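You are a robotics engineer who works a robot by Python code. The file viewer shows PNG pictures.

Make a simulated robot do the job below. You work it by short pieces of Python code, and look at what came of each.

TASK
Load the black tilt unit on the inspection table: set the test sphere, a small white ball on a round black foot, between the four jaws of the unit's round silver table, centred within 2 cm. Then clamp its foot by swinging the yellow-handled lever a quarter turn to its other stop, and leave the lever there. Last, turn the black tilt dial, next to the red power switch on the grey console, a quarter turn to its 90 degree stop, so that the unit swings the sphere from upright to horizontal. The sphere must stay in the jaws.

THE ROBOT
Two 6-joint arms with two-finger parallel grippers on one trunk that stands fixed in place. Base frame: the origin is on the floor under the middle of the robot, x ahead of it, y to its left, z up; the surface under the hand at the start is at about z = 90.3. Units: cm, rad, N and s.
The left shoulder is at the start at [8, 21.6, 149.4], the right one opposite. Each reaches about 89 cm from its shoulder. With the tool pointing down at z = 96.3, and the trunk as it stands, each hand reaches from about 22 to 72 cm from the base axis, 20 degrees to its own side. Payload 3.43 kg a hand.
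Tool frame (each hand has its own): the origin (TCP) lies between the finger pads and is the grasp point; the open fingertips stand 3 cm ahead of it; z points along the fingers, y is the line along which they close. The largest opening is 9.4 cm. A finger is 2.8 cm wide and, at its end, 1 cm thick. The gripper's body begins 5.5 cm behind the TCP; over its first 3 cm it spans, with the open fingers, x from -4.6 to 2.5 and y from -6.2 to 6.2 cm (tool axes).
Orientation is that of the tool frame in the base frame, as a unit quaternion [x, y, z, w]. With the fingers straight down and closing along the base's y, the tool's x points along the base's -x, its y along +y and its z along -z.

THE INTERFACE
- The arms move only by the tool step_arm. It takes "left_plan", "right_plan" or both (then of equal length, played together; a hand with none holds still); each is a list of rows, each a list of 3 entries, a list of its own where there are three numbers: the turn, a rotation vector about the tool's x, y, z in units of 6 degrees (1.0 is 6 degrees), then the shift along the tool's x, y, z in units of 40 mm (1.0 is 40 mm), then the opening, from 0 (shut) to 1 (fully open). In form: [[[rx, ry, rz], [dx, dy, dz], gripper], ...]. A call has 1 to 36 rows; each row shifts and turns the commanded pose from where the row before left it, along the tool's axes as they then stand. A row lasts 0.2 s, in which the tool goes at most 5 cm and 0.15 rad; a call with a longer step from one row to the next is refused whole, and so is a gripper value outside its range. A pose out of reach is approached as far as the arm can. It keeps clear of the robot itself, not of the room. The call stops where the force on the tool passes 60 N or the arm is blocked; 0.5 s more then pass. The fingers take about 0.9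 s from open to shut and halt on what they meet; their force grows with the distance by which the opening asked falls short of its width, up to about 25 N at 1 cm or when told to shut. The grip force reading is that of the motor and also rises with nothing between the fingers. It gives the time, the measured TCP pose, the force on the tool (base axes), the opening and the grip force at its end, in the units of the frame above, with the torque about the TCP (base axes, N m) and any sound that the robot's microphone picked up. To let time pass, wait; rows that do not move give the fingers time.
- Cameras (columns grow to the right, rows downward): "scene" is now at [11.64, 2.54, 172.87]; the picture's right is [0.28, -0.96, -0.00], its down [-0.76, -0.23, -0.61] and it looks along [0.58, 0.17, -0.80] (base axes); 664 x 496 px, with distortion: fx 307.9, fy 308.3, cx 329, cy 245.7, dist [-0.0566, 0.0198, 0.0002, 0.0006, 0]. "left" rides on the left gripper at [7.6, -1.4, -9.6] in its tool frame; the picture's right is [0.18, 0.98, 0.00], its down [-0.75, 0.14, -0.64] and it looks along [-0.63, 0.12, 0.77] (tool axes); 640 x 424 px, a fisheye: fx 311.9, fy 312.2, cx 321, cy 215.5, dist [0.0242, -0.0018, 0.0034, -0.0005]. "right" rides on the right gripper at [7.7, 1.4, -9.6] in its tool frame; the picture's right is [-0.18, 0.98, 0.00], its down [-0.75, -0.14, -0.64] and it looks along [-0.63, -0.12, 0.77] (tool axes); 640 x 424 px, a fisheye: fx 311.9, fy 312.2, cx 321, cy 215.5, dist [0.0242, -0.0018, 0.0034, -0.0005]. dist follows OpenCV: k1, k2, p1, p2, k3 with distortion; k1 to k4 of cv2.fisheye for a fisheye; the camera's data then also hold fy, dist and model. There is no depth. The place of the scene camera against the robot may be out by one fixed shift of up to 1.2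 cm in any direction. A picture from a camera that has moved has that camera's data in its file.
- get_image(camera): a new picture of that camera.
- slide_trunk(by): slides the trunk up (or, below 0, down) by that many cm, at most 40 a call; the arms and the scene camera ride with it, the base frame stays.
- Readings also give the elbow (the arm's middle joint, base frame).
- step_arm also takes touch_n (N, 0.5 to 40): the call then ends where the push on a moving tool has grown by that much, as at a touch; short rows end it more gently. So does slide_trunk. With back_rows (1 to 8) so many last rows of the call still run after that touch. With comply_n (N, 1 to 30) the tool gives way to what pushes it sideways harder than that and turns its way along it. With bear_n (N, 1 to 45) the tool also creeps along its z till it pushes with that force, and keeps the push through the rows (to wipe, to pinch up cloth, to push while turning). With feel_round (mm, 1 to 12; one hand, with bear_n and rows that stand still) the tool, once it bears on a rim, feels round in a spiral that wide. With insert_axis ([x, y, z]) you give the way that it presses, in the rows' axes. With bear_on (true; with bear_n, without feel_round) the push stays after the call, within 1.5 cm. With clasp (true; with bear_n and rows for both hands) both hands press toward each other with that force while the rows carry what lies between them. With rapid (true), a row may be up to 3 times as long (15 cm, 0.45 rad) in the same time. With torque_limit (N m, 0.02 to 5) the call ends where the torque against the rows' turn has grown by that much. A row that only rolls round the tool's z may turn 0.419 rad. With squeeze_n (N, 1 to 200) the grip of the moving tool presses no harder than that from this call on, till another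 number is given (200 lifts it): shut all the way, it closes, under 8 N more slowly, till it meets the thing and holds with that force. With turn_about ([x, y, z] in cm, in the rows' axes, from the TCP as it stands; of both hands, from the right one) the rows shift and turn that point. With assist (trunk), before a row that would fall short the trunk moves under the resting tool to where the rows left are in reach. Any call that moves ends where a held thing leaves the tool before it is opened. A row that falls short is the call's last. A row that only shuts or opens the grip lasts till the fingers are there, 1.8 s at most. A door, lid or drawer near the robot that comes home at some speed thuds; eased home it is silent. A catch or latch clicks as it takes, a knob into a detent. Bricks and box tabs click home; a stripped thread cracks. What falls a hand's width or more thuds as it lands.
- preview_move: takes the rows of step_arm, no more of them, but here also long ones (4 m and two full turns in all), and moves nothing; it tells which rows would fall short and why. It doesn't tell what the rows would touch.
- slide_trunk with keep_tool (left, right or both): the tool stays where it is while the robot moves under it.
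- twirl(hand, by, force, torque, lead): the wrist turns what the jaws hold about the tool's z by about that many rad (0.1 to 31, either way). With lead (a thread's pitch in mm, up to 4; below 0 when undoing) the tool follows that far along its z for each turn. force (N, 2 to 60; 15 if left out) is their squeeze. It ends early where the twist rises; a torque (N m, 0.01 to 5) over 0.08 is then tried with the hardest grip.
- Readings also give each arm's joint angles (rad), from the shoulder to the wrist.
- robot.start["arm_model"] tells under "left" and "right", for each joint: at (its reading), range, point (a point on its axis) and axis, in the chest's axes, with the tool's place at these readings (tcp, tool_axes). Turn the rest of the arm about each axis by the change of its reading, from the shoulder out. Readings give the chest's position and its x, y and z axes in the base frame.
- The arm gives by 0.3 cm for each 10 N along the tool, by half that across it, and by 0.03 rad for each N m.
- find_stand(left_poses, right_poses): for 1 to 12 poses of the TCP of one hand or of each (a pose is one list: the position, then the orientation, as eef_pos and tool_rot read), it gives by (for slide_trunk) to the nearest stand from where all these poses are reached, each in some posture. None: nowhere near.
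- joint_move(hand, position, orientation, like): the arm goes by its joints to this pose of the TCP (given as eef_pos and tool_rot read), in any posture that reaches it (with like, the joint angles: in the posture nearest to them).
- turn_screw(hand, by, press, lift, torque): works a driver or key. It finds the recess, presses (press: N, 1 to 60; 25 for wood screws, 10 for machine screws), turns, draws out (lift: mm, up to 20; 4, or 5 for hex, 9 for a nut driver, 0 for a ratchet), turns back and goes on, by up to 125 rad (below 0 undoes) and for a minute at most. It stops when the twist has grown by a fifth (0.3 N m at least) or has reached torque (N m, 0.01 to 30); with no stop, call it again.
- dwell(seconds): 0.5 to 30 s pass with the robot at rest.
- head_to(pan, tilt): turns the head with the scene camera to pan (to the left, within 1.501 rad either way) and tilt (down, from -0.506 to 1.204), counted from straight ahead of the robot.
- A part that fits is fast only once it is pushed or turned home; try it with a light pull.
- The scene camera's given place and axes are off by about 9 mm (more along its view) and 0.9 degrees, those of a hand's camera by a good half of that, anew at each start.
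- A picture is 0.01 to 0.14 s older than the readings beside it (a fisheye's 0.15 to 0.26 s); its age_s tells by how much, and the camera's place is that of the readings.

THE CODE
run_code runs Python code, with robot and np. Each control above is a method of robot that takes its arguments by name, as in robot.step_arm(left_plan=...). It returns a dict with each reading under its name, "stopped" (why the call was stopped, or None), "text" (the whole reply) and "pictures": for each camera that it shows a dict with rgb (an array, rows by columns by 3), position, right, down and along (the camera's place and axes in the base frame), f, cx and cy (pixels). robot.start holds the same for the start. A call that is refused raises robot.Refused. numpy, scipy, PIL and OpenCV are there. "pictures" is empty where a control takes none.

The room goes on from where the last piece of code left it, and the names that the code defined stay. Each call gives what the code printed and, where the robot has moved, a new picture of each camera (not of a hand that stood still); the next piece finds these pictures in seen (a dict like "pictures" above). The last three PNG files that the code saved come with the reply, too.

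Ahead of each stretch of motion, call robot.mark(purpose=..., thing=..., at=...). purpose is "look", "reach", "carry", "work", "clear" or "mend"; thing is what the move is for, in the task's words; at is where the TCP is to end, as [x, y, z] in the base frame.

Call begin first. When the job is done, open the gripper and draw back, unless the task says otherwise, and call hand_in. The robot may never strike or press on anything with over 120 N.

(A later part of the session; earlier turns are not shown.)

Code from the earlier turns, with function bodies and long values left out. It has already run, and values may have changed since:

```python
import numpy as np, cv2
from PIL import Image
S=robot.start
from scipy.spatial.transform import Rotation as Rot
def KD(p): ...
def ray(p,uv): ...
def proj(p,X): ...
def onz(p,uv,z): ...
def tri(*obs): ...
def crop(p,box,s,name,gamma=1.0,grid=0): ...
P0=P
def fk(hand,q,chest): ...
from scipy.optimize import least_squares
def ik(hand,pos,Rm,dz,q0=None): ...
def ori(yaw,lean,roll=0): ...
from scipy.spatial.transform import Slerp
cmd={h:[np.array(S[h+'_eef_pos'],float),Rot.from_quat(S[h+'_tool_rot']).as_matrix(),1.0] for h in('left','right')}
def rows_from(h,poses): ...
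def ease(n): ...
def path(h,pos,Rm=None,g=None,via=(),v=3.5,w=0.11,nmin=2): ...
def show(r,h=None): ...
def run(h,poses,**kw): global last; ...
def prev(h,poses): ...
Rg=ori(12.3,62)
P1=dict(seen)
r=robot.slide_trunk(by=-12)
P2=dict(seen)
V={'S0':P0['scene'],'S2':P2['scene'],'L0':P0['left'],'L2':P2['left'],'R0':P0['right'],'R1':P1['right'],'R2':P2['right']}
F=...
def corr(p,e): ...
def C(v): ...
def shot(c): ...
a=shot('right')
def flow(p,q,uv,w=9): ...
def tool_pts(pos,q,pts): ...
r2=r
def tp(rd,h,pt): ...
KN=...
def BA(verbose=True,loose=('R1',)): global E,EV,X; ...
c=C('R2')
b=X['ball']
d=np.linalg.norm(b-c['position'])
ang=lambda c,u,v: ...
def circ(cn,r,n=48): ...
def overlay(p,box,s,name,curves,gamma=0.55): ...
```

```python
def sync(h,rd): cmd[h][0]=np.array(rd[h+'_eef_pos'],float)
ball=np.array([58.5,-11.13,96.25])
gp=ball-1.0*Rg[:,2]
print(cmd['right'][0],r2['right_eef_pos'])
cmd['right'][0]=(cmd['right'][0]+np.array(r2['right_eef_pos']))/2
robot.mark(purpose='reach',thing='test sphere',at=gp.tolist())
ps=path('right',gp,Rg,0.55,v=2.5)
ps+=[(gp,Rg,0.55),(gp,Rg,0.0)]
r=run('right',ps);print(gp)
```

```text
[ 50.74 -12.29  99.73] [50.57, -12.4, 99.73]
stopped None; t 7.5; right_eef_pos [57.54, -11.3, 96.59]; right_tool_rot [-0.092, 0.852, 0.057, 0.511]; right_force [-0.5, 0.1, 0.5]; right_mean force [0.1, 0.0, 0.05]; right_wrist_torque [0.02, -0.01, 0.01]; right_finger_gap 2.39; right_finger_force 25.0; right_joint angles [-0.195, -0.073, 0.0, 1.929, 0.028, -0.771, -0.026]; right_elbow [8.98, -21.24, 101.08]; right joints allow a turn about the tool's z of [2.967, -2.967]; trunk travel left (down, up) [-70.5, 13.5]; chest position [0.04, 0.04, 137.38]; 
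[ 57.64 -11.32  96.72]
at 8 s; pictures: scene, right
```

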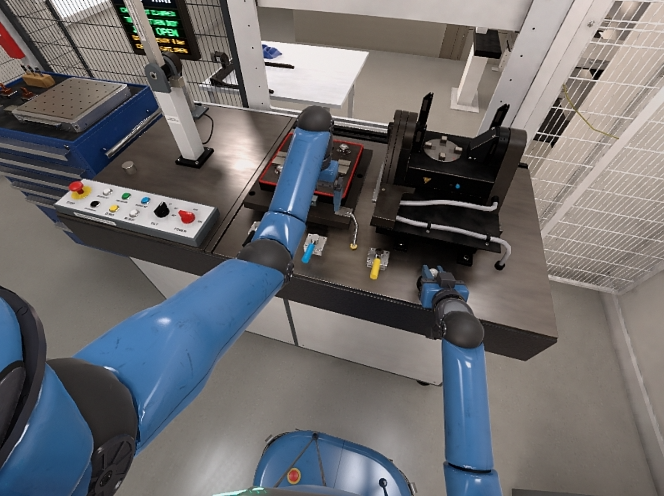

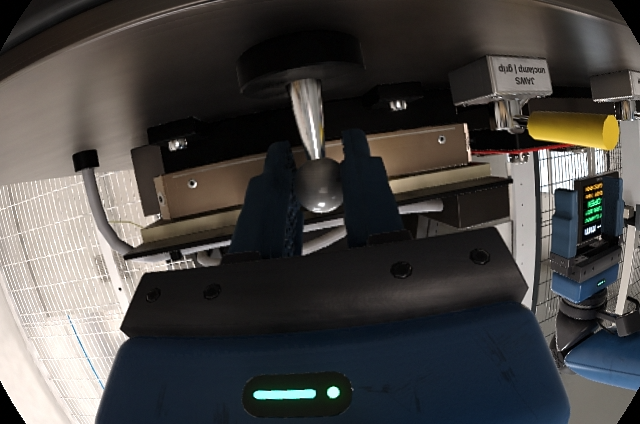

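```python
r3=r;P3=dict(seen);V['R3']=P3['right']
b=ball
overlay(C('R3'),(220,15,390,230),5,'a.png',[circ([b[0],b[1],90.4],2.75),circ([b[0],b[1],91.6],2.75),[b]])
Rp=ori(9.5,62);ctr=np.array([90.95,-7.8,109.6])
hov=ctr+[0,0,5.85+3.0]-Rp[:,2]
ps=path('right',hov,Rp,0.0,via=[gp+[0,0,19],[66,-10.5,120.5]],v=3.8)
for p in ps: print(p[0],end=' ')
pv=robot.preview_move(right_plan=rows_from('right',ps))['text'];print(pv)
if pv.startswith('every row'):
    robot.mark(purpose='carry',thing='test sphere',at=(hov-[0,0,3]).tolist())
    r=run('right',ps);print(hov)
```

```text
[ 57.66 -11.32  98.42] [ 57.77 -11.31 100.55] [ 58.03 -11.28 103.1 ] [ 58.57 -11.23 105.98] [ 59.58 -11.12 109.07] [ 61.27 -10.95 112.13] [ 63.79 -10.7  114.78] [ 66.99 -10.37 116.73] [ 70.52 -10.   117.97] [ 74.1   -9.63 118.69] [ 77.57  -9.27 119.05] [ 80.81  -8.93 119.19] [ 83.72  -8.62 119.19] [ 86.27  -8.35 119.12] [ 88.39  -8.12 119.02] [ 90.08  -7.95 118.92] every row is in reach
stopped None; t 11.3; right_eef_pos [90.08, -7.76, 118.93]; right_tool_rot [-0.071, 0.855, 0.042, 0.512]; right_force [0.7, -0.8, -3.8]; right_wrist_torque [-0.01, 0.0, 0.0]; right_finger_gap 2.39; right_finger_force 25.3; right_joint angles [-0.166, 1.07, 0.0, 0.789, -0.002, -0.78, 0.0]; right_elbow [41.07, -15.95, 123.28]; right joints allow a turn about the tool's z of [2.967, -2.967]; trunk travel left (down, up) [-70.5, 13.5]; chest position [0.01, -0.16, 137.37]; 
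[ 90.08  -7.95 118.92]
at 11 s; pictures: scene, right, a.png
```

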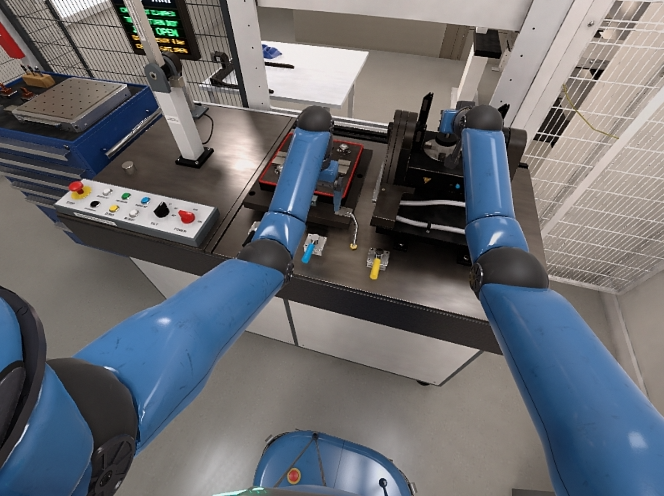

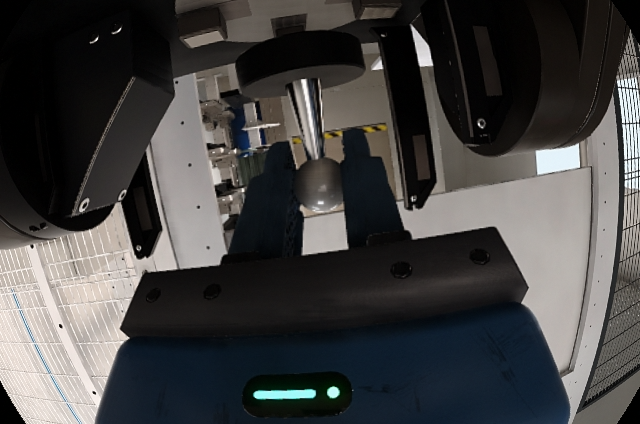

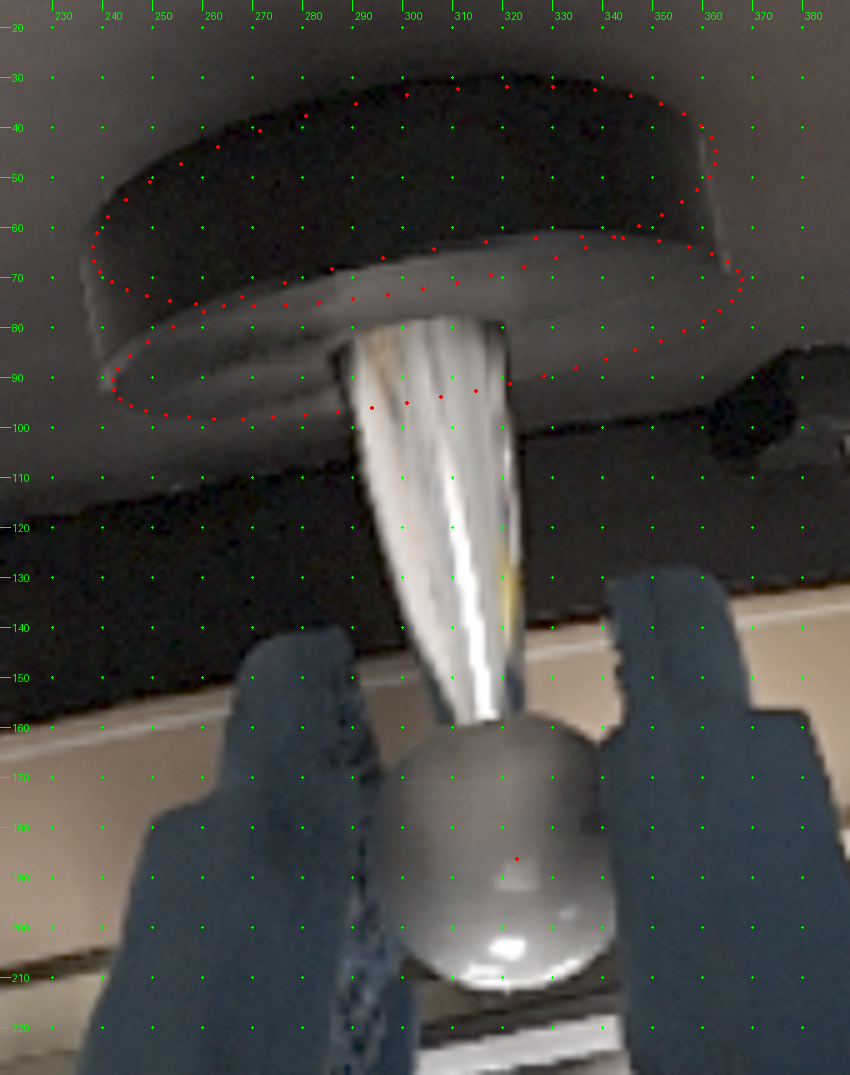

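```python
r4=r;P4={'right':shot('right'),'scene':shot('scene')};V['R4']=P4['right'];V['S4']=P4['scene']
print(seen['right']['position'],P4['right']['position'],P4['right']['along'])
def jaws(c,ri=3.35,ro=4.95,w=0.6,zt=110.7,zb=109.6):
    o=[]
    for a in range(4):
        d=np.array([np.cos(a*np.pi/2),np.sin(a*np.pi/2)]);n=np.array([-d[1],d[0]])
        for rr in(ri,ro):
            for s in(-w,w):
                for z in(zt,zb): o.append([*(c[:2]+rr*d+s*n),z])
    return np.array(o)
overlay(C('R4'),(160,0,420,110),5.5,'a.png',[jaws(ctr),circ(ctr,2.75),[X['masthi'],X['mastlo']]],0.6)
overlay(C('S4'),(410,100,480,170),14,'b.png',[jaws(ctr)],0.6)
crop(C('R4'),(160,0,420,110),5.5,'c.png',0.6,10)
print(proj(C('R4'),[X['masthi'],X['mastlo']]))
```

```text
[ 77.98  -8.49 116.59] [ 77.98  -8.49 116.59] [0.98 0.04 0.19]
[[414.05 197.82]
 [440.27 -39.89]]
at 11 s; pictures: a.png, b.png, c.png
```

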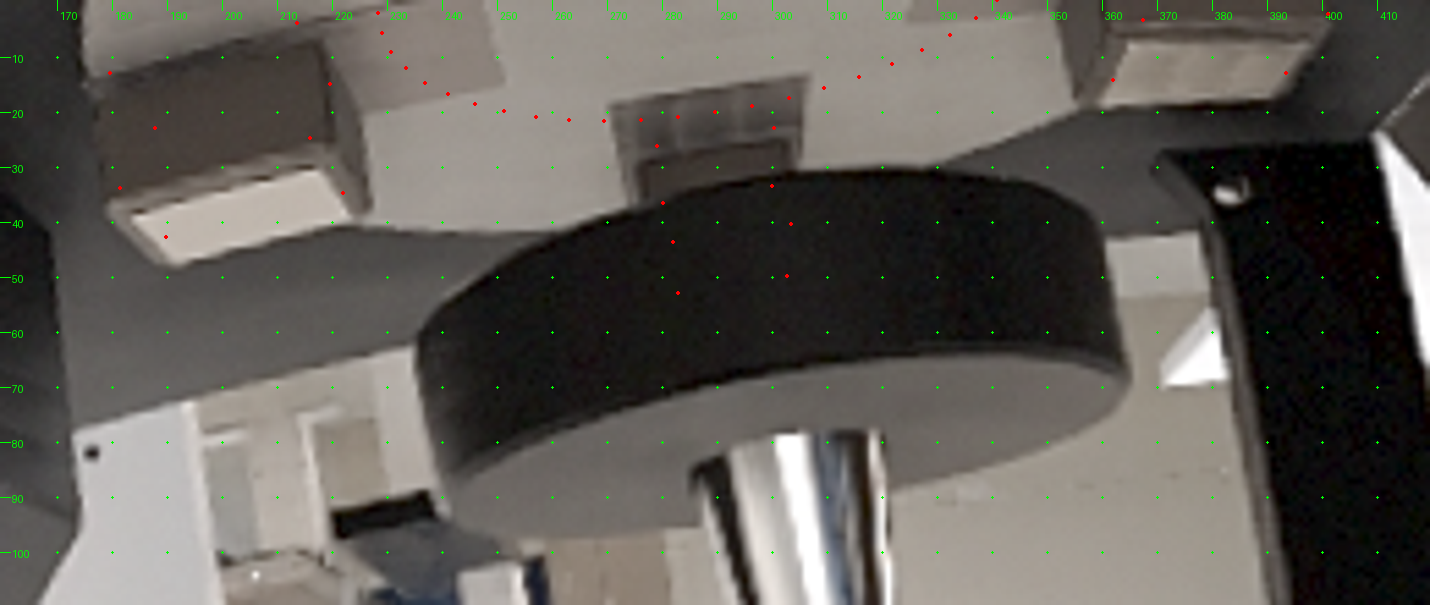

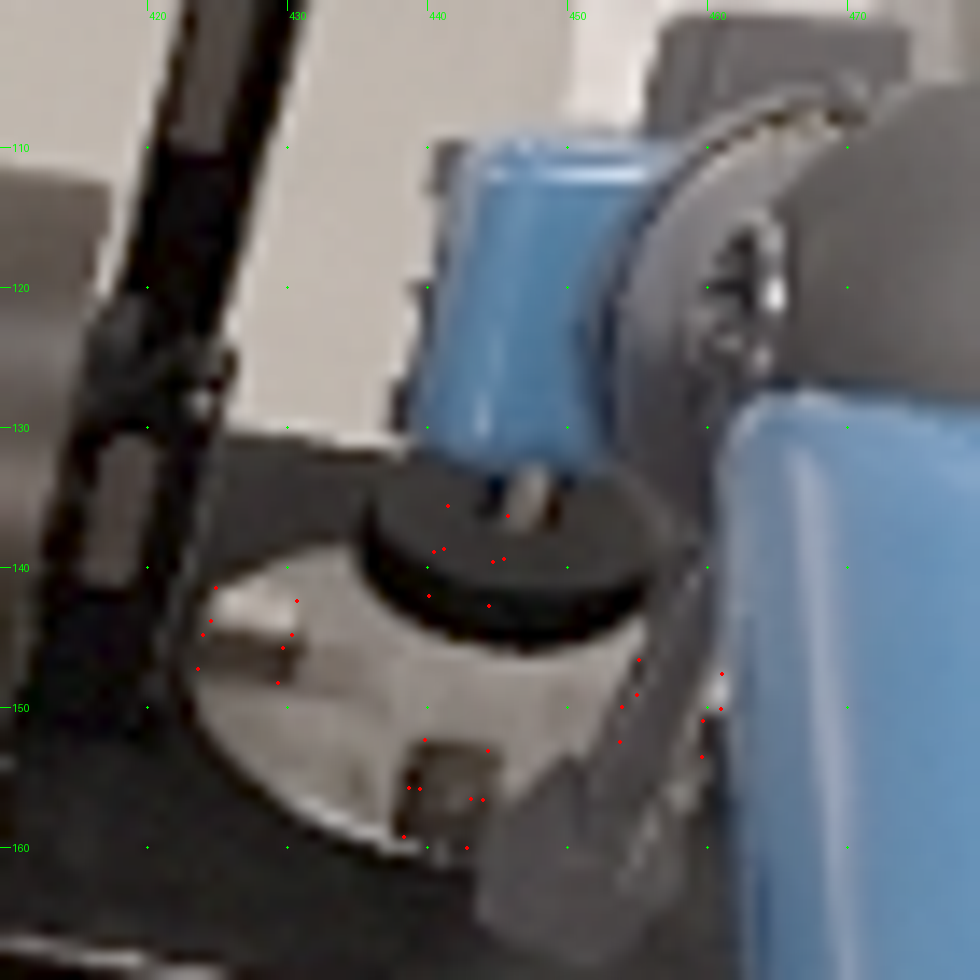

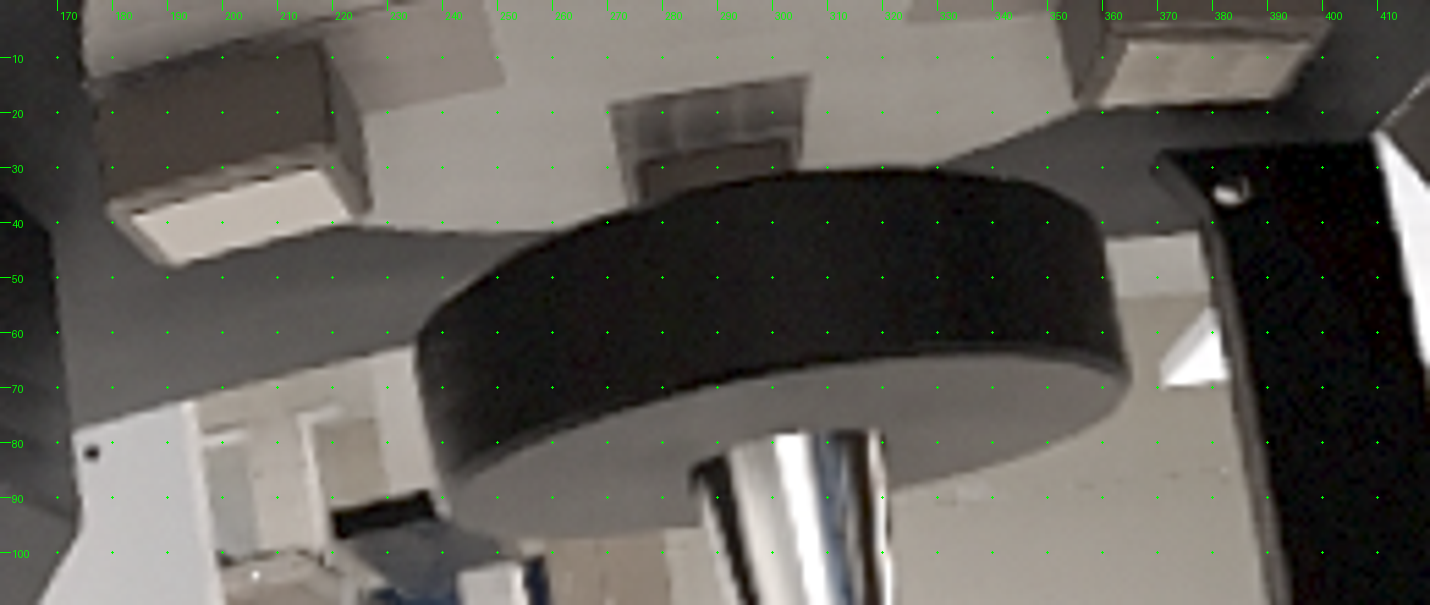

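```python
F['jawR']['R4']=(203.3,39);F['jawL']['R4']=(378.5,12.7);F['masthi']['R4']=(414,197.7)
F['ball']['R3']=(321,184.8)
BA()
cj=sum(X['jaw'+k] for k in 'FRLB')/4;print('centre',cj,(X['jawR']+X['jawL'])/2)
c=C('R4')
# foot fit from outline points
top=[(245,84),(260,77),(280,71),(300,66.5),(320,64),(340,63.5),(355,65),(364.5,70),(360,77),(345,83),(325,88.5),(285,96),(260,97.3),(245,96),(239.5,91)]
bot=[(238,58),(245,51),(260,42.5),(280,35),(300,31),(320,30),(340,31),(352,34),(359,39)]
def fitfoot(c,top,bot,x0):
    def f(x):
        o=[]
        for pts,z in((top,x[2]+x[3]),(bot,x[2])):
            u=proj(c,circ([x[0],x[1],z],2.75,1500))
            o+=[np.min(np.linalg.norm(u-p,axis=1)) for p in pts]
        return o
    s=least_squares(f,x0,diff_step=1e-4);return s.x,np.abs(s.fun).mean()
print(fitfoot(c,top,bot,[91,-7.7,112.6,1.2]))
Rm3=Rot.from_quat(r3['right_tool_rot']).as_matrix()
ft=Rm3.T@(np.r_[X['ball'][:2],90.35]-r3['right_eef_pos']);print(ft,tp(r4,'right',ft))
```

```text
S [ 0.48 -0.09  0.02] [0.15 0.21 0.22]
L [-0.12  0.2  -1.11] [ 0.32 -0.25  0.28]
R [-0.04  0.76 -0.61] [0.06 0.16 0.23]
loose [ 0.74 -0.22 -0.88]
led [ 80.7  -13.35 106.41] [0.13 0.08 0.09] {'S0': 0.2, 'S2': 0.1, 'L0': 0.3, 'R1': 0.2, 'R2': 0.3}
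tri [ 81.7   -5.2  105.88] [0.11 0.08 0.08] {'S0': 0.1, 'S2': 0.2, 'L0': 0.4, 'L2': 0.2, 'R1': 0.4, 'R2': 0.5}
brass [65.25 10.44 90.93] [0.08 0.08 0.14] {'S0': 0.3, 'S2': 0.7, 'L0': 0.2, 'L2': 0.3, 'R0': 0.4}
corner [ 81.58   0.29 108.95] [0.1  0.07 0.08] {'S0': 0.4, 'S2': 0.7, 'L0': 0.1, 'R0': 0.2, 'R1': 0.0, 'R2': 0.5}
screw2 [ 77.84   5.66 102.89] [0.09 0.07 0.09] {'S0': 0.2, 'S2': 0.0, 'L0': 0.2, 'L2': 0.3, 'R0': 0.3}
pFR [64.33  0.81 92.85] [0.08 0.08 0.1 ] {'S0': 0.3, 'S2': 0.2, 'L0': 0.5, 'L2': 0.6, 'R0': 0.2}
pFL [64.31  5.05 92.83] [0.08 0.08 0.11] {'S0': 0.5, 'L0': 0.6, 'L2': 0.5, 'R0': 0.3}
hub [62.56  2.85 94.77] [0.08 0.08 0.07] {'S2': 0.6, 'L0': 1.5, 'L2': 0.5, 'R2': 0.7}
ball [ 58.57 -11.18  96.21] [0.17 0.05 0.04] {'S0': 0.1, 'S2': 0.2, 'R2': 1.0, 'R3': 0.5}
levend [54.    2.77 95.41] [0.14 0.14 0.06] {'S0': 0.2, 'S2': 0.2, 'R2': 0.1}
pscrew [74.97 17.22 94.89] [0.11 0.07 0.15] {'L0': 0.3, 'L2': 0.3, 'R0': 0.2}
clip [68.61 -8.1  99.97] [0.08 0.08 0.11] {'S0': 0.2, 'S2': 0.2, 'L0': 0.5, 'R0': 0.4}
mastlo [ 88.15  -1.59 109.8 ] [0.17 0.1  0.11] {'S0': 0.3, 'L0': 0.2, 'R1': 0.2}
masthi [ 96.99  -1.37 121.05] [0.15 0.06 0.06] {'S0': 0.2, 'S2': 0.5, 'L0': 0.0, 'R1': 0.9, 'R4': 0.3}
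jawF [ 86.91  -7.76 110.8 ] [0.16 0.1  0.1 ] {'S0': 0.3, 'S2': 0.3, 'L0': 0.2, 'R1': 0.3}
jawR [ 90.98 -11.96 110.89] [0.19 0.07 0.09] {'S0': 0.2, 'S2': 0.1, 'L0': 0.8, 'R1': 0.5, 'R4': 0.4}
jawL [ 91.26  -3.68 110.76] [0.24 0.09 0.11] {'S0': 0.3, 'S2': 0.2, 'R1': 0.1, 'R4': 0.1}
jawB [ 95.36  -7.86 110.87] [0.36 0.12 0.15] {'S0': 0.0, 'S2': 0.1, 'R1': 0.1}
blk [ 67.26   6.57 102.77] [0.07 0.08 0.08] {'S0': 0.7, 'L0': 0.3, 'L2': 0.2, 'R0': 0.1}
[('R0', [-1.2, -0.7]), ('R0', [0.0, 1.9]), ('R0', [-1.8, 0.3]), ('R2', [1.7, -1.5]), ('R2', [-0.3, -0.7]), ('R2', [2.4, 1.2]), ('L0', [0.6, 0.3]), ('L0', [-1.6, 0.1])]
centre [ 91.13  -7.82 110.83] [ 91.12  -7.82 110.83]
(array([ 91.11,  -7.82, 112.56,   1.34]), np.float64(0.7041353166167021))
[ 5.02 -0.13  3.84] [ 91.11  -7.72 112.69]
at 11 s; pictures: none, as the robot has not moved
```

```python
p0=cmd['right'][0].copy()
steps=[0.4,0.5,0.5,0.5,0.4,0.3,0.2,0.12,0.1,0.1,0.1,0.1,0.1]
ps=[(p0+[0,0.1*min(1,s/2),-s],Rp,0.0) for s in np.cumsum(steps)]
robot.mark(purpose='carry',thing='test sphere',at=(p0-[0,0,3]).tolist())
r=run('right',ps,touch_n=4)
```

```text
stopped stopped in row 11 (right hand): the force on the tool changed by as much as was asked; the commanded pose now lies on the row's line, as far along as the tool got; t 14.0; right_eef_pos [90.04, -7.69, 116.09]; right_tool_rot [-0.07, 0.855, 0.042, 0.512]; right_force [-0.2, 0.2, -1.3]; right_wrist_torque [0.02, -0.02, -0.01]; right_finger_gap 2.39; right_finger_force 25.0; right_joint angles [-0.168, 1.049, 0.0, 0.74, -0.002, -0.709, 0.003]; right_elbow [40.67, -15.98, 122.44]; right joints allow a turn about the tool's z of [2.967, -2.967]; trunk travel left (down, up) [-70.6, 13.4]; chest position [0.0, -0.15, 137.36]; stopped in row 11 (right hand) the force on the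 tool changed by as much as was asked; the commanded pose now lies on the row's line, as far along as the tool got;
at 14 s; pictures: scene, right
```

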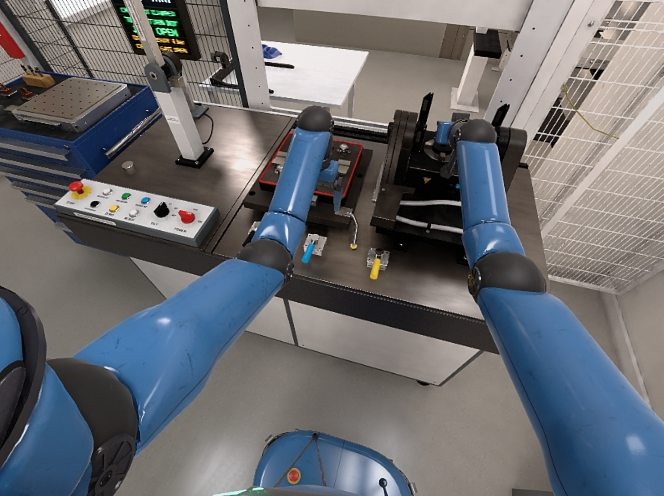

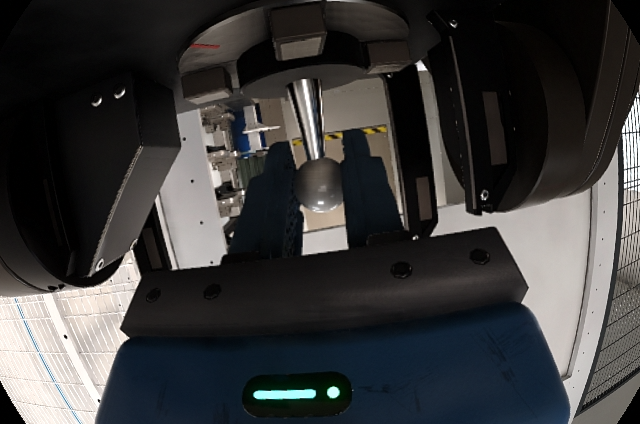

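```python
r5=r;P5=dict(seen);V['R5']=P5['right']
crop(P5['right'],(160,0,430,125),5,'a.png',0.55,10)
crop(P3['right'],(430,40,640,170),6,'b.png',0.6,10)
hub=np.array([62.2,2.93,94.8])
def levpose(a,rad,z,lean,flip=0):
    # a: swing angle (deg, ccw from above); handle points along -x at a=0
    d=-np.array([np.cos(np.radians(a)),np.sin(np.radians(a)),0])
    Rm=ori(a,lean);return np.r_[hub[:2],z]+rad*d-1.8*Rm[:,2],Rm
for h in('right','left'):
  for lean in(0,-8):
    for a in(-90,-45,0,45,90):
        p,Rm=levpose(a,6,95,lean);q,e,_=ik(h,p,Rm,-12);print(h,lean,a,q,e)
```

```text
right 0 -90 [-0.51  0.88  0.    0.81  0.   -1.69  2.08] 0.0
right 0 -45 [-0.52  0.7   0.    1.15  0.   -1.85  1.31] 0.0
right 0 0 [-0.47  0.59  0.    1.35  0.   -1.94  0.47] 0.0
right 0 45 [-0.39  0.58  0.    1.36  0.   -1.95 -0.4 ] 0.0
right 0 90 [-0.33  0.69  0.    1.18  0.   -1.86 -1.24] 0.0
right -8 -90 [-0.47  0.81  0.    0.93  0.12 -1.68  2.06] 0.0
right -8 -45 [-0.47  0.73  0.    1.09  0.14 -1.86  1.29] 0.0
right -8 0 [-0.45  0.67  0.    1.2   0.07 -1.99  0.47] 0.0
right -8 45 [-0.41  0.67  0.    1.2  -0.06 -2.   -0.4 ] 0.0
right -8 90 [-0.38  0.72  0.    1.1  -0.14 -1.88 -1.23] 0.0
left 0 -90 [-0.23  0.63  0.    1.27  0.   -1.91 -1.34] 0.0
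left 0 -45 [-0.28  0.53  0.    1.46  0.   -1.99 -0.51] 0.0
left 0 0 [-0.37  0.52  0.    1.47  0.   -1.99  0.37] 0.0
left 0 45 [-0.43  0.61  0.    1.31  0.   -1.92  1.21] 0.0
left 0 90 [-0.42  0.77  0.    1.03  0.   -1.8   2.  ] 0.0
left -8 -90 [-0.28  0.66  0.    1.22 -0.14 -1.92 -1.33] 0.0
left -8 -45 [-0.31  0.6   0.    1.31 -0.07 -2.01 -0.51] 0.88
left -8 0 [-0.35  0.59  0.    1.31  0.05 -2.01  0.37] 1.14
left -8 45 [-0.38  0.65  0.    1.24  0.14 -1.94  1.21] 0.0
left -8 90 [-0.38  0.72  0.    1.11  0.13 -1.77  1.98] 0.0
at 14 s; pictures: a.png, b.png
```

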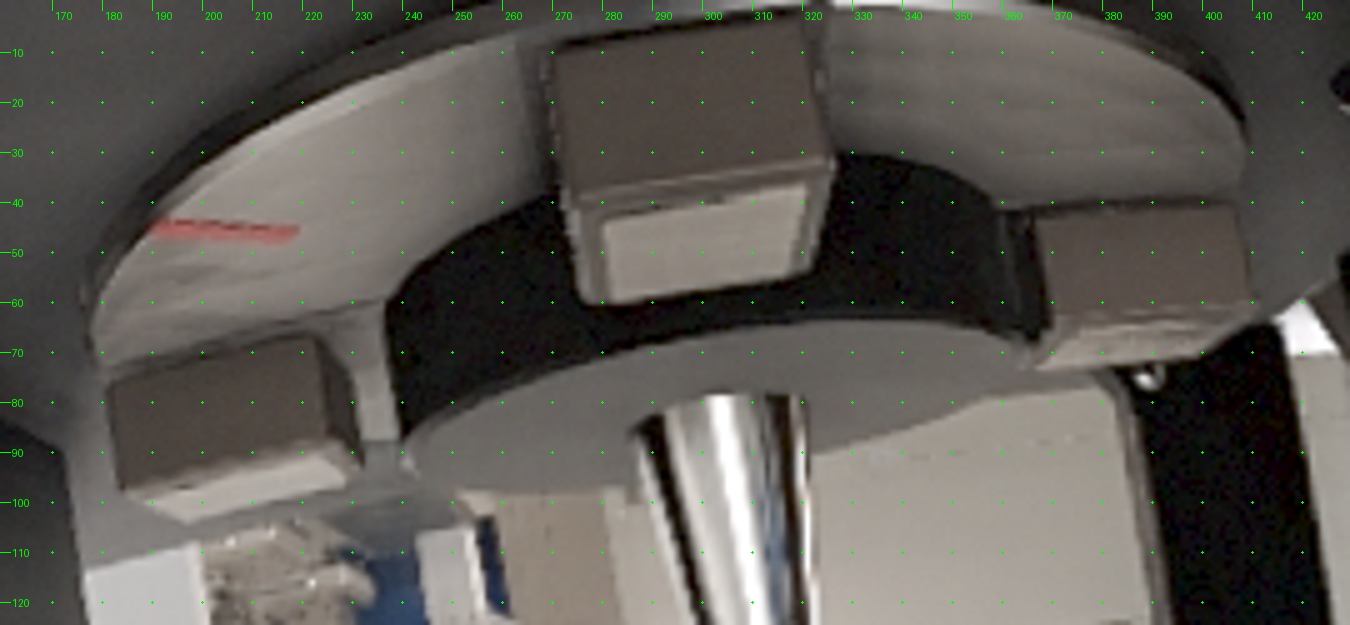

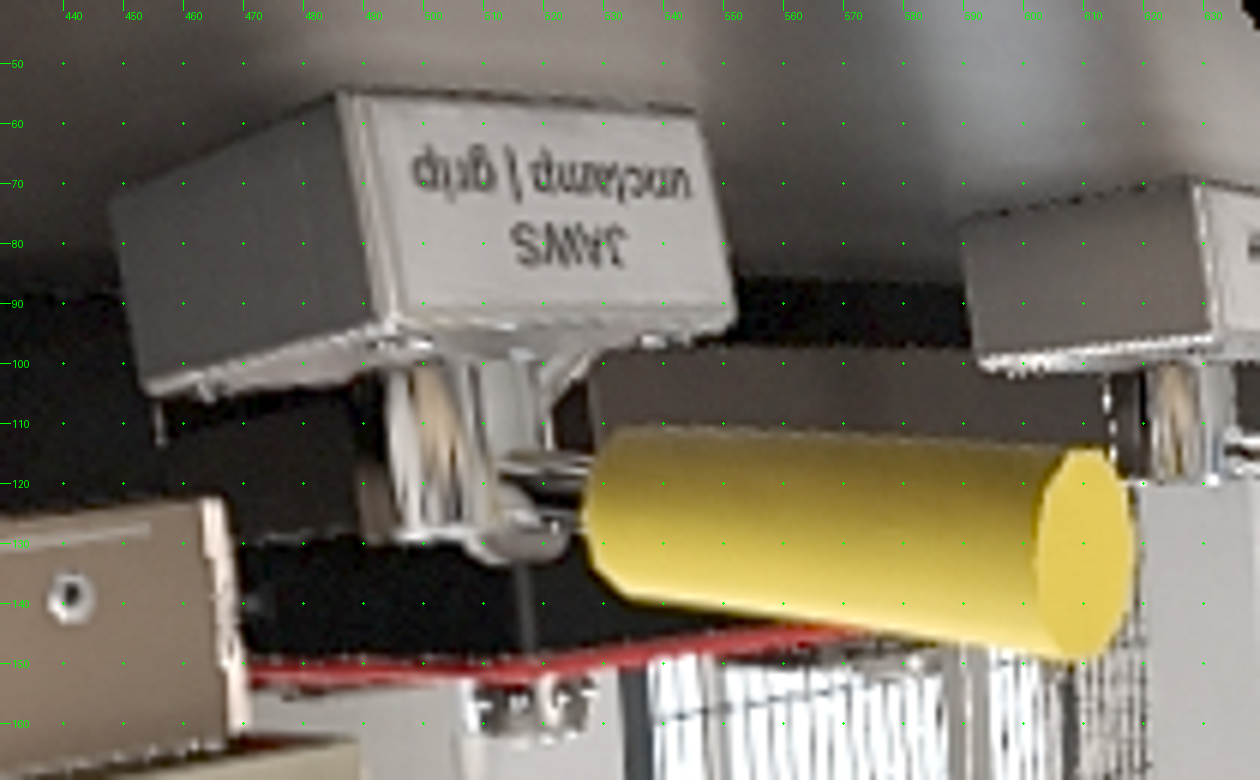

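```python
for uv in [(81.3,44.5),(122,42.3),(78,2),(119.5,-1)]: print(onz(C('L2'),uv,92.84))
print('hub',onz(C('L2'),(84,26.2),94.8),onz(C('L0'),(154,11),94.8),tri((C('L2'),(84,26.2)),(C('R3'),(508,128.5))))
print('end',tri((C('S2'),(373.3,276.3)),(C('R3'),(610.3,131.7))),'root',tri((C('S2'),(376.5,259.5)),(C('R3'),(534,125))))
cs,cl=C('S0'),C('L0')
for n,a,b in [('0',(183.8,228.3),(620,136)),('45',(189.4,232.7),(614.5,125)),('off',(207.3,234),(589.6,119.5)),('on',(211.5,245.7),(585.6,86.7)),('c1',(225,232),(560.4,123.5)),('c2',(206.3,261.7),(595.6,42)),('redmark',(202,238.4),(609,100))]: print(n,tri((cs,a),(cl,b)))
crop(P2['scene'],(135,185,225,255),13,'a.png',0.6,10)
crop(P2['scene'],(40,0,280,260),4.5,'b.png',0.8,20)
```

```text
[64.29  0.83 92.84]
[64.27  5.06 92.84]
[60.69  0.74 92.84]
[60.8   4.9  92.84]
hub [62.52  2.87 94.8 ] [62.7   2.78 94.8 ] (array([62.51,  2.9 , 94.82]), [0.01, 0.01])
end (array([54.04,  2.76, 95.3 ]), [0.03, 0.03]) root (array([59.79,  2.93, 94.69]), [0.08, 0.08])
0 (array([63.21, 68.64, 93.81]), [0.2, 0.2])
45 (array([62.08, 65.74, 93.81]), [0.14, 0.14])
off (array([63.23, 59.45, 93.93]), [0.12, 0.12])
on (array([59.32, 55.7 , 93.83]), [0.07, 0.07])
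c1 (array([65.59, 53.99, 94.13]), [0.08, 0.08])
c2 (array([53.2 , 54.12, 93.86]), [0.05, 0.05])
redmark (array([59.28, 58.11, 96.72]), [0.14, 0.14])
at 14 s; pictures: a.png, b.png
```

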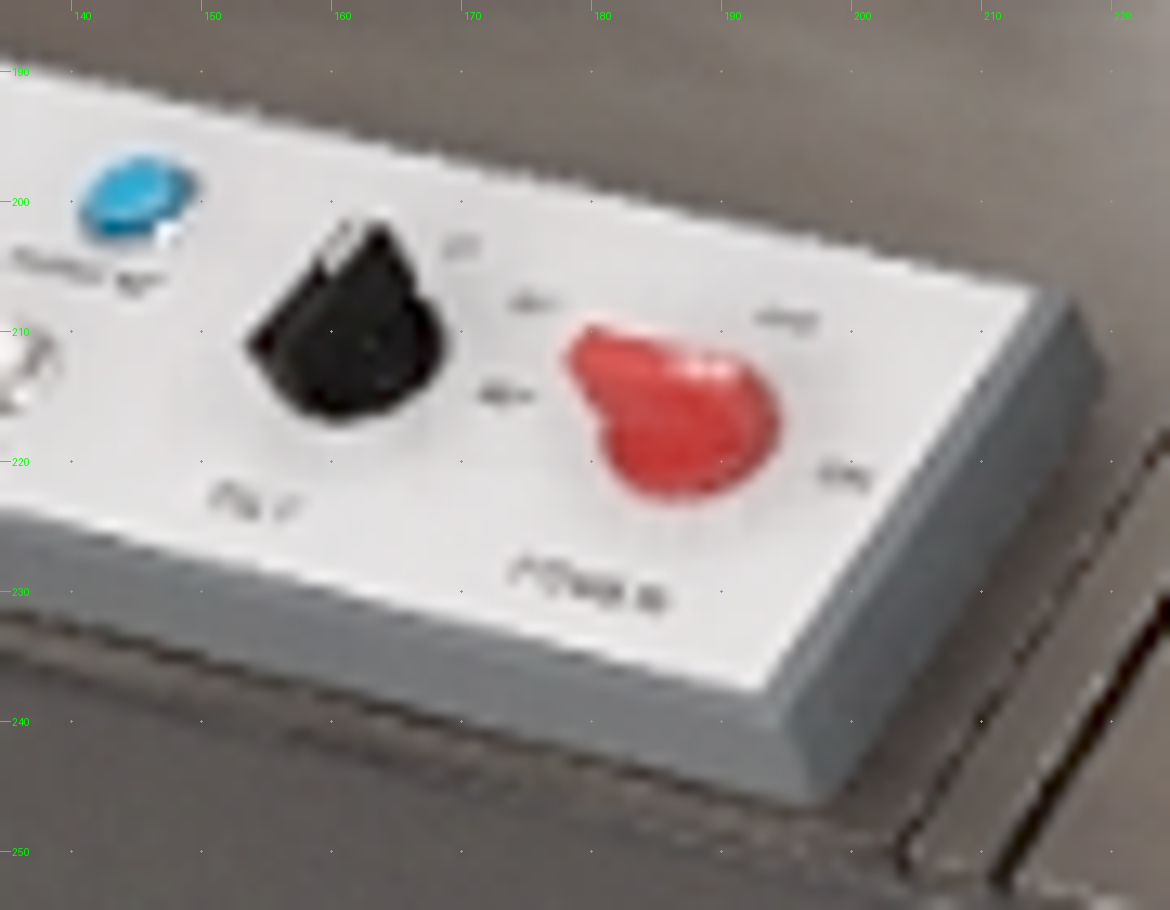

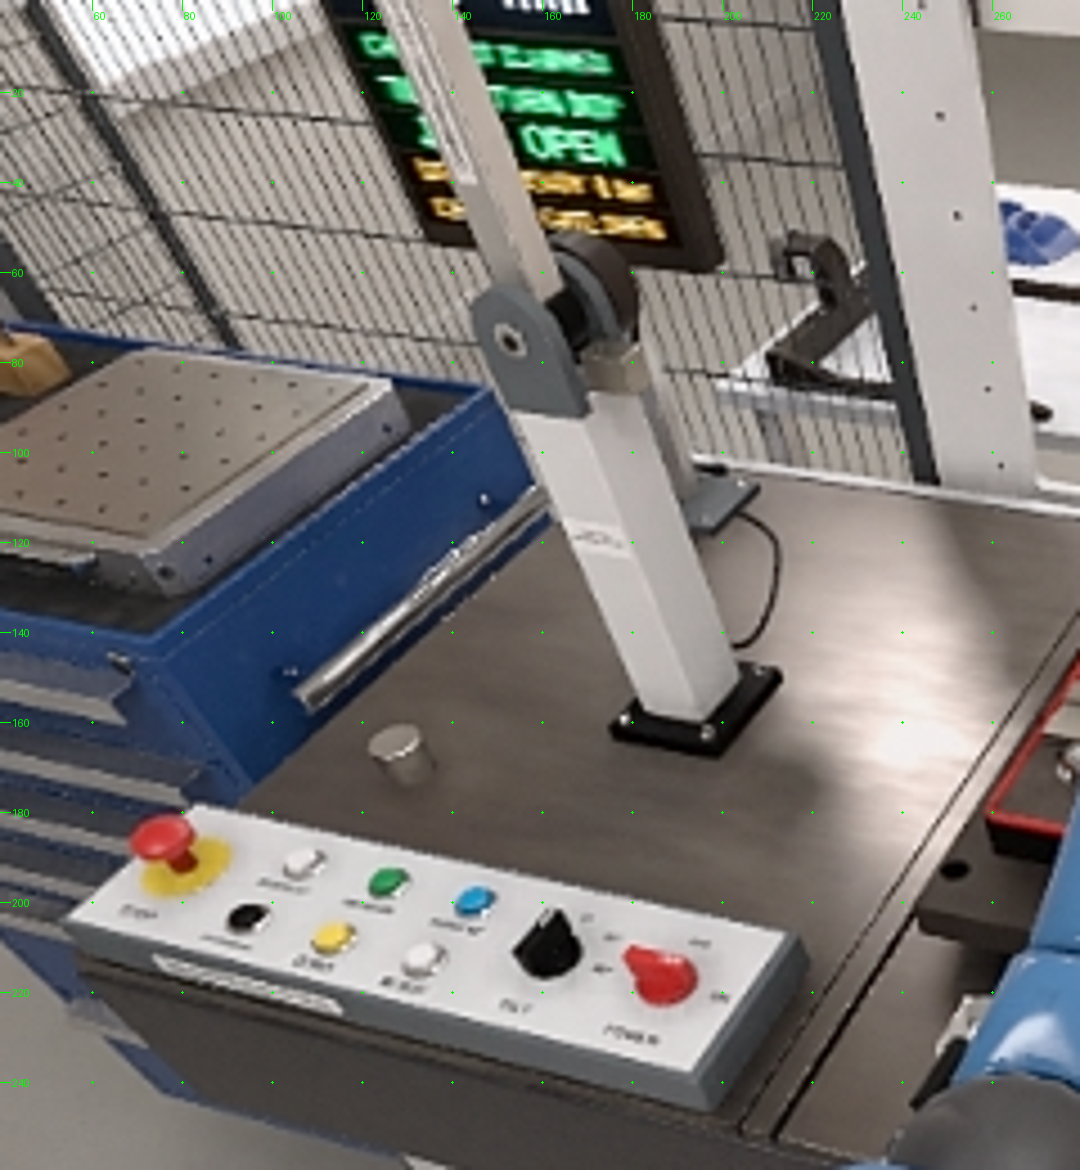

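```python
print('col base',onz(C('S2'),(196,160),91.3),'hinge',tri((C('S2'),(152.7,75.5)),(C('R1'),(629,167.7))))
print('dial',onz(C('S2'),(161.5,211.3),94.3),onz(C('S0'),(177,236),94.3))
print('handle',proj(C('S0'),[[80,70,z] for z in (110,120,130,140)]))
hub=np.array([62.52,2.9,94.8]);A0=0.8
def levpose(a,rad=6.2,z=95.05,lean=15,ahead=1.9):
    d=-np.array([np.cos(np.radians(a)),np.sin(np.radians(a)),0])
    Rm=ori(a,lean);return np.r_[hub[:2],z]+rad*d-ahead*Rm[:,2],Rm
dial=np.array([59.3,68.6,95.9])
def dialpose(a,lean=7.5,ahead=2.4):
    az=np.radians(42.5);ax=np.array([np.sin(az),-np.cos(az),0])
    Rm=Rot.from_rotvec(ax*np.radians(lean)).as_matrix()@ori(a,0)
    return dial-ahead*Rm[:,2],Rm
for a in(0,-45,-90):
    p,Rm=dialpose(a);print(a,p,Rm[:,2],ik('left',p,Rm,-24)[:2],ik('left',p+[0,0,5],Rm,-24)[:2])
for a in(-90,0,45,90): print(a,ik('right',*levpose(a),-12)[:2])
def chain(h,*segs):
    keep=list(cmd[h]);out=[]
    for s in segs:
        q=path(h,**s);out+=q;cmd[h]=list(q[-1])
    cmd[h]=keep;return out
cmd['right']=[np.array([90.07,-7.85,116.09]),Rp,0.0]
p0=cmd['right'][0];pl,Rl=levpose(A0);pre_l=pl-5*Rl[:,2]
ps=path('right',pre_l,Rl,0.5,via=[p0-14*Rp[:,2],pre_l-17*Rl[:,2]+[5,0,0]],v=4.0)
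n=len(ps);sl=Slerp([0,1],Rot.from_matrix([Rp,Rl]))
ps=[(p,sl((lambda u:u*u*(3-2*u))(np.clip((i-2)/(n-3),0,1))).as_matrix(),0.5) for i,(p,_,g) in enumerate(ps)]
psR=[(p0,Rp,0.5)]+ps
for p,Rm,g in psR: print(p,'tip',p+3*Rm[:,2],'cam',p+Rm@[9.5,1.4,-10.5])
pd,Rd=dialpose(0)
psL=path('left',pd+[0,0,17],Rd,0.45,via=[[64,35,115]],v=4.2)
print(len(psR),len(psL))
psL=[tuple(cmd['left'])]*(len(psR)-len(psL))+psL
print(robot.preview_move(right_plan=rows_from('right',psR),left_plan=rows_from('left',psL))['text'])
```

```text
col base [87.63 75.18 91.3 ] hinge (array([ 84.92,  75.75, 122.78]), [0.19, 0.19])
dial [59.32 68.84 94.3 ] [59.47 68.79 94.3 ]
handle [[190.57 159.64]
 [179.47 133.02]
 [166.5  101.8 ]
 [151.1   64.67]]
0 [59.07 68.39 98.28] [ 0.1   0.09 -0.99] (array([ 0.74,  1.18,  0.  ,  0.62, -0.  , -1.67, -0.74]), np.float64(0.0)) (array([ 0.74,  1.23,  0.  ,  0.67, -0.  , -1.77, -0.74]), np.float64(0.0))
-45 [59.07 68.39 98.28] [ 0.1   0.09 -0.99] (array([ 0.74,  1.18,  0.  ,  0.62, -0.  , -1.67, -1.53]), np.float64(0.0)) (array([ 0.74,  1.23,  0.  ,  0.67, -0.  , -1.77, -1.53]), np.float64(0.0))
-90 [59.07 68.39 98.28] [ 0.1   0.09 -0.99] (array([ 0.74,  1.18,  0.  ,  0.62, -0.  , -1.67, -2.31]), np.float64(0.0)) (array([ 0.74,  1.23,  0.  ,  0.66, -0.  , -1.77, -2.31]), np.float64(0.0))
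-90 (array([-0.59,  1.16,  0.  ,  0.22, -0.22, -1.52,  2.19]), np.float64(0.3))
0 (array([-0.52,  0.44,  0.  ,  1.58, -0.13, -1.79,  0.48]), np.float64(0.0))
45 (array([-0.34,  0.43,  0.  ,  1.59,  0.12, -1.79, -0.41]), np.float64(0.0))
90 (array([-0.23,  0.64,  0.  ,  1.24,  0.26, -1.81, -1.27]), np.float64(0.0))
[ 90.07  -7.85 116.09] tip [ 92.68  -7.41 114.68] cam [ 76.3   -8.74 112.63]
[ 88.57  -8.03 116.82] tip [ 91.18  -7.59 115.41] cam [ 74.8   -8.91 113.36]
[ 86.59  -8.07 117.58] tip [ 89.21  -7.63 116.17] cam [ 72.82  -8.95 114.12]
[ 84.16  -7.89 118.26] tip [ 86.77  -7.45 116.85] cam [ 70.39  -8.78 114.8 ]
[ 81.34  -7.46 118.75] tip [ 83.93  -7.03 117.3 ] cam [ 67.51  -8.31 115.48]
[ 78.21  -6.75 118.98] tip [ 80.74  -6.34 117.44] cam [ 64.26  -7.52 116.25]
[ 74.87  -5.8  118.88] tip [ 77.32  -5.42 117.19] cam [ 60.79  -6.44 116.98]
[ 71.45  -4.65 118.42] tip [ 73.78  -4.32 116.55] cam [ 57.26  -5.11 117.56]
[ 68.06  -3.36 117.56] tip [ 70.22  -3.08 115.5 ] cam [ 53.84  -3.62 117.92]
[ 64.83  -2.02 116.29] tip [ 66.79  -1.79 114.03] cam [ 50.7   -2.04 117.95]
[ 61.88  -0.72 114.61] tip [ 63.63  -0.54 112.17] cam [ 47.97  -0.48 117.59]
[ 59.35   0.47 112.56] tip [ 60.87   0.6  109.97] cam [ 45.78   0.95 116.8 ]
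[ 57.35   1.43 110.23] tip [ 58.65   1.52 107.53] cam [ 44.2    2.15 115.61]
[ 55.94   2.13 107.8 ] tip [ 57.04   2.18 105.  ] cam [ 43.24   3.05 114.13]
[ 55.09   2.54 105.45] tip [ 56.02   2.58 102.6 ] cam [ 42.79   3.63 112.51]
[ 54.68   2.74 103.39] tip [ 55.49   2.75 100.5 ] cam [ 42.66   3.93 110.91]
[ 54.53   2.79 101.71] tip [55.31  2.8  98.82] cam [ 42.62   4.02 109.4 ]
17 16
left hand would fall short: row 3, 4, 5, 6, 7, 8, 9, 10 (row 3: joint 5 at its end (1 is at the shoulder); short by 2.4 cm and 0.0 rad; another posture of the arm reaches the last pose; with assist the robot looks for a place from which the rows are in reach)
at 14 s; pictures: scene
```

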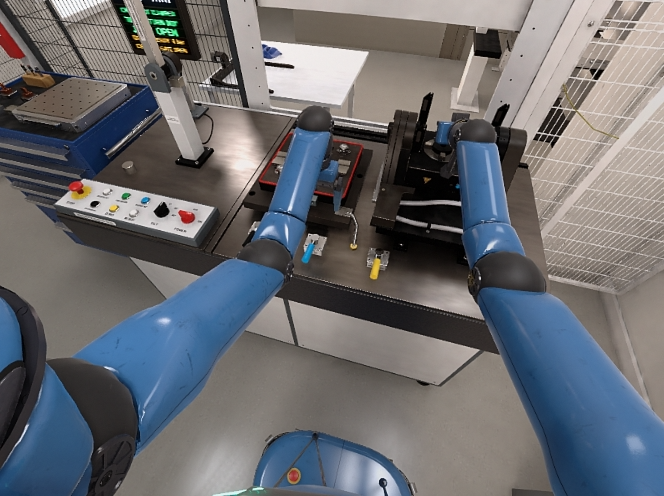

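```python
print(robot.preview_move(right_plan=rows_from('right',psR))['text'])
robot.mark(purpose='clear',thing='test sphere',at=p0.tolist())
r=run('right',psR[:1])
assert r['right_finger_gap']>4.2
robot.mark(purpose='reach',thing='yellow-handled lever',at=pl.tolist())
r=run('right',psR[1:]);print(pre_l,Rot.from_matrix(Rl).as_quat().round(4).tolist())
```

```text
every row is in reach
stopped None; t 14.9; right_eef_pos [90.0, -7.71, 116.09]; right_tool_rot [-0.07, 0.855, 0.043, 0.512]; right_force [0.7, 0.2, -0.8]; right_mean force [-0.1, -0.26, 0.02]; right_wrist_torque [-0.02, -0.01, -0.02]; right_finger_gap 4.68; right_finger_force 0.1; right_joint angles [-0.168, 1.047, 0.0, 0.742, -0.002, -0.709, 0.003]; right_elbow [40.71, -15.59, 122.37]; right joints allow a turn about the tool's z of [2.967, -2.967]; trunk travel left (down, up) [-70.6, 13.4]; chest position [-0.02, -0.15, 137.37]; 
stopped None; t 18.6; right_eef_pos [54.56, 2.89, 101.73]; right_tool_rot [-0.008, 0.991, 0.003, 0.13]; right_force [0.3, 0.1, 0.0]; right_wrist_torque [-0.01, 0.01, -0.02]; right_finger_gap 4.68; right_finger_force 0.0; right_joint angles [-0.534, 0.466, 0.0, 1.709, -0.136, -1.939, 0.456]; right_elbow [24.73, -11.49, 106.62]; right joints allow a turn about the tool's z of [2.443, -3.316]; trunk travel left (down, up) [-70.6, 13.4]; chest position [-0.03, -0.15, 137.37]; 
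[ 54.53   2.79 101.71] [-0.0069, 0.9914, 0.0009, 0.1305]
at 19 s; pictures: scene, right
```

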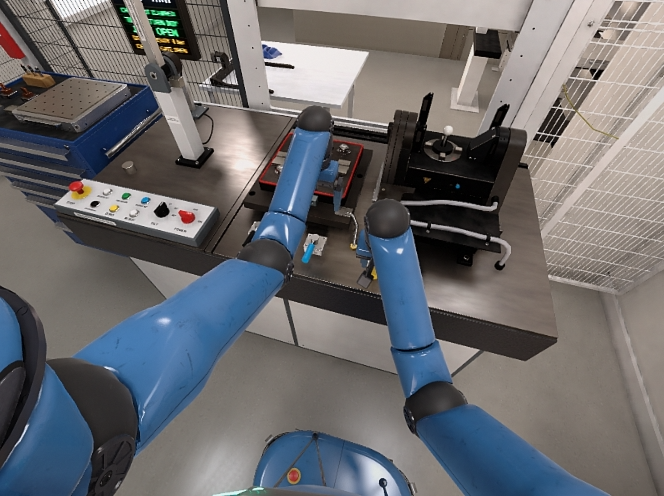

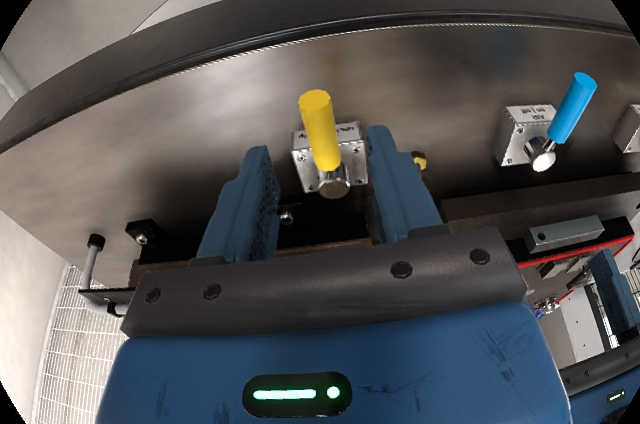

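```python
r6=r;P6=dict(seen);V['R6']=P6['right'];V['S6']=P6['scene']
overlay(C('R6'),(270,75,390,215),8,'a.png',[[hub,[54.04,2.76,95.3],[59.79,2.93,94.69],X['pFR'],X['pFL']]],0.7)
overlay(C('S6'),(410,105,480,175),14,'b.png',[[[91.12,-7.82,115.65]]],0.6)
print('end',tri((C('R6'),(314.5,100)),(C('R3'),(610.3,131.7)),(C('R2'),(526.6,88))),'hub',tri((C('R6'),(334,187)),(C('R3'),(508,128.5)),(C('L2'),(84,26.2))))
```

```text
end (array([54.13,  2.91, 95.34]), [0.04, 0.04, 0.05]) hub (array([62.47,  2.9 , 94.77]), [0.1, 0.05, 0.07])
at 19 s; pictures: a.png, b.png
```

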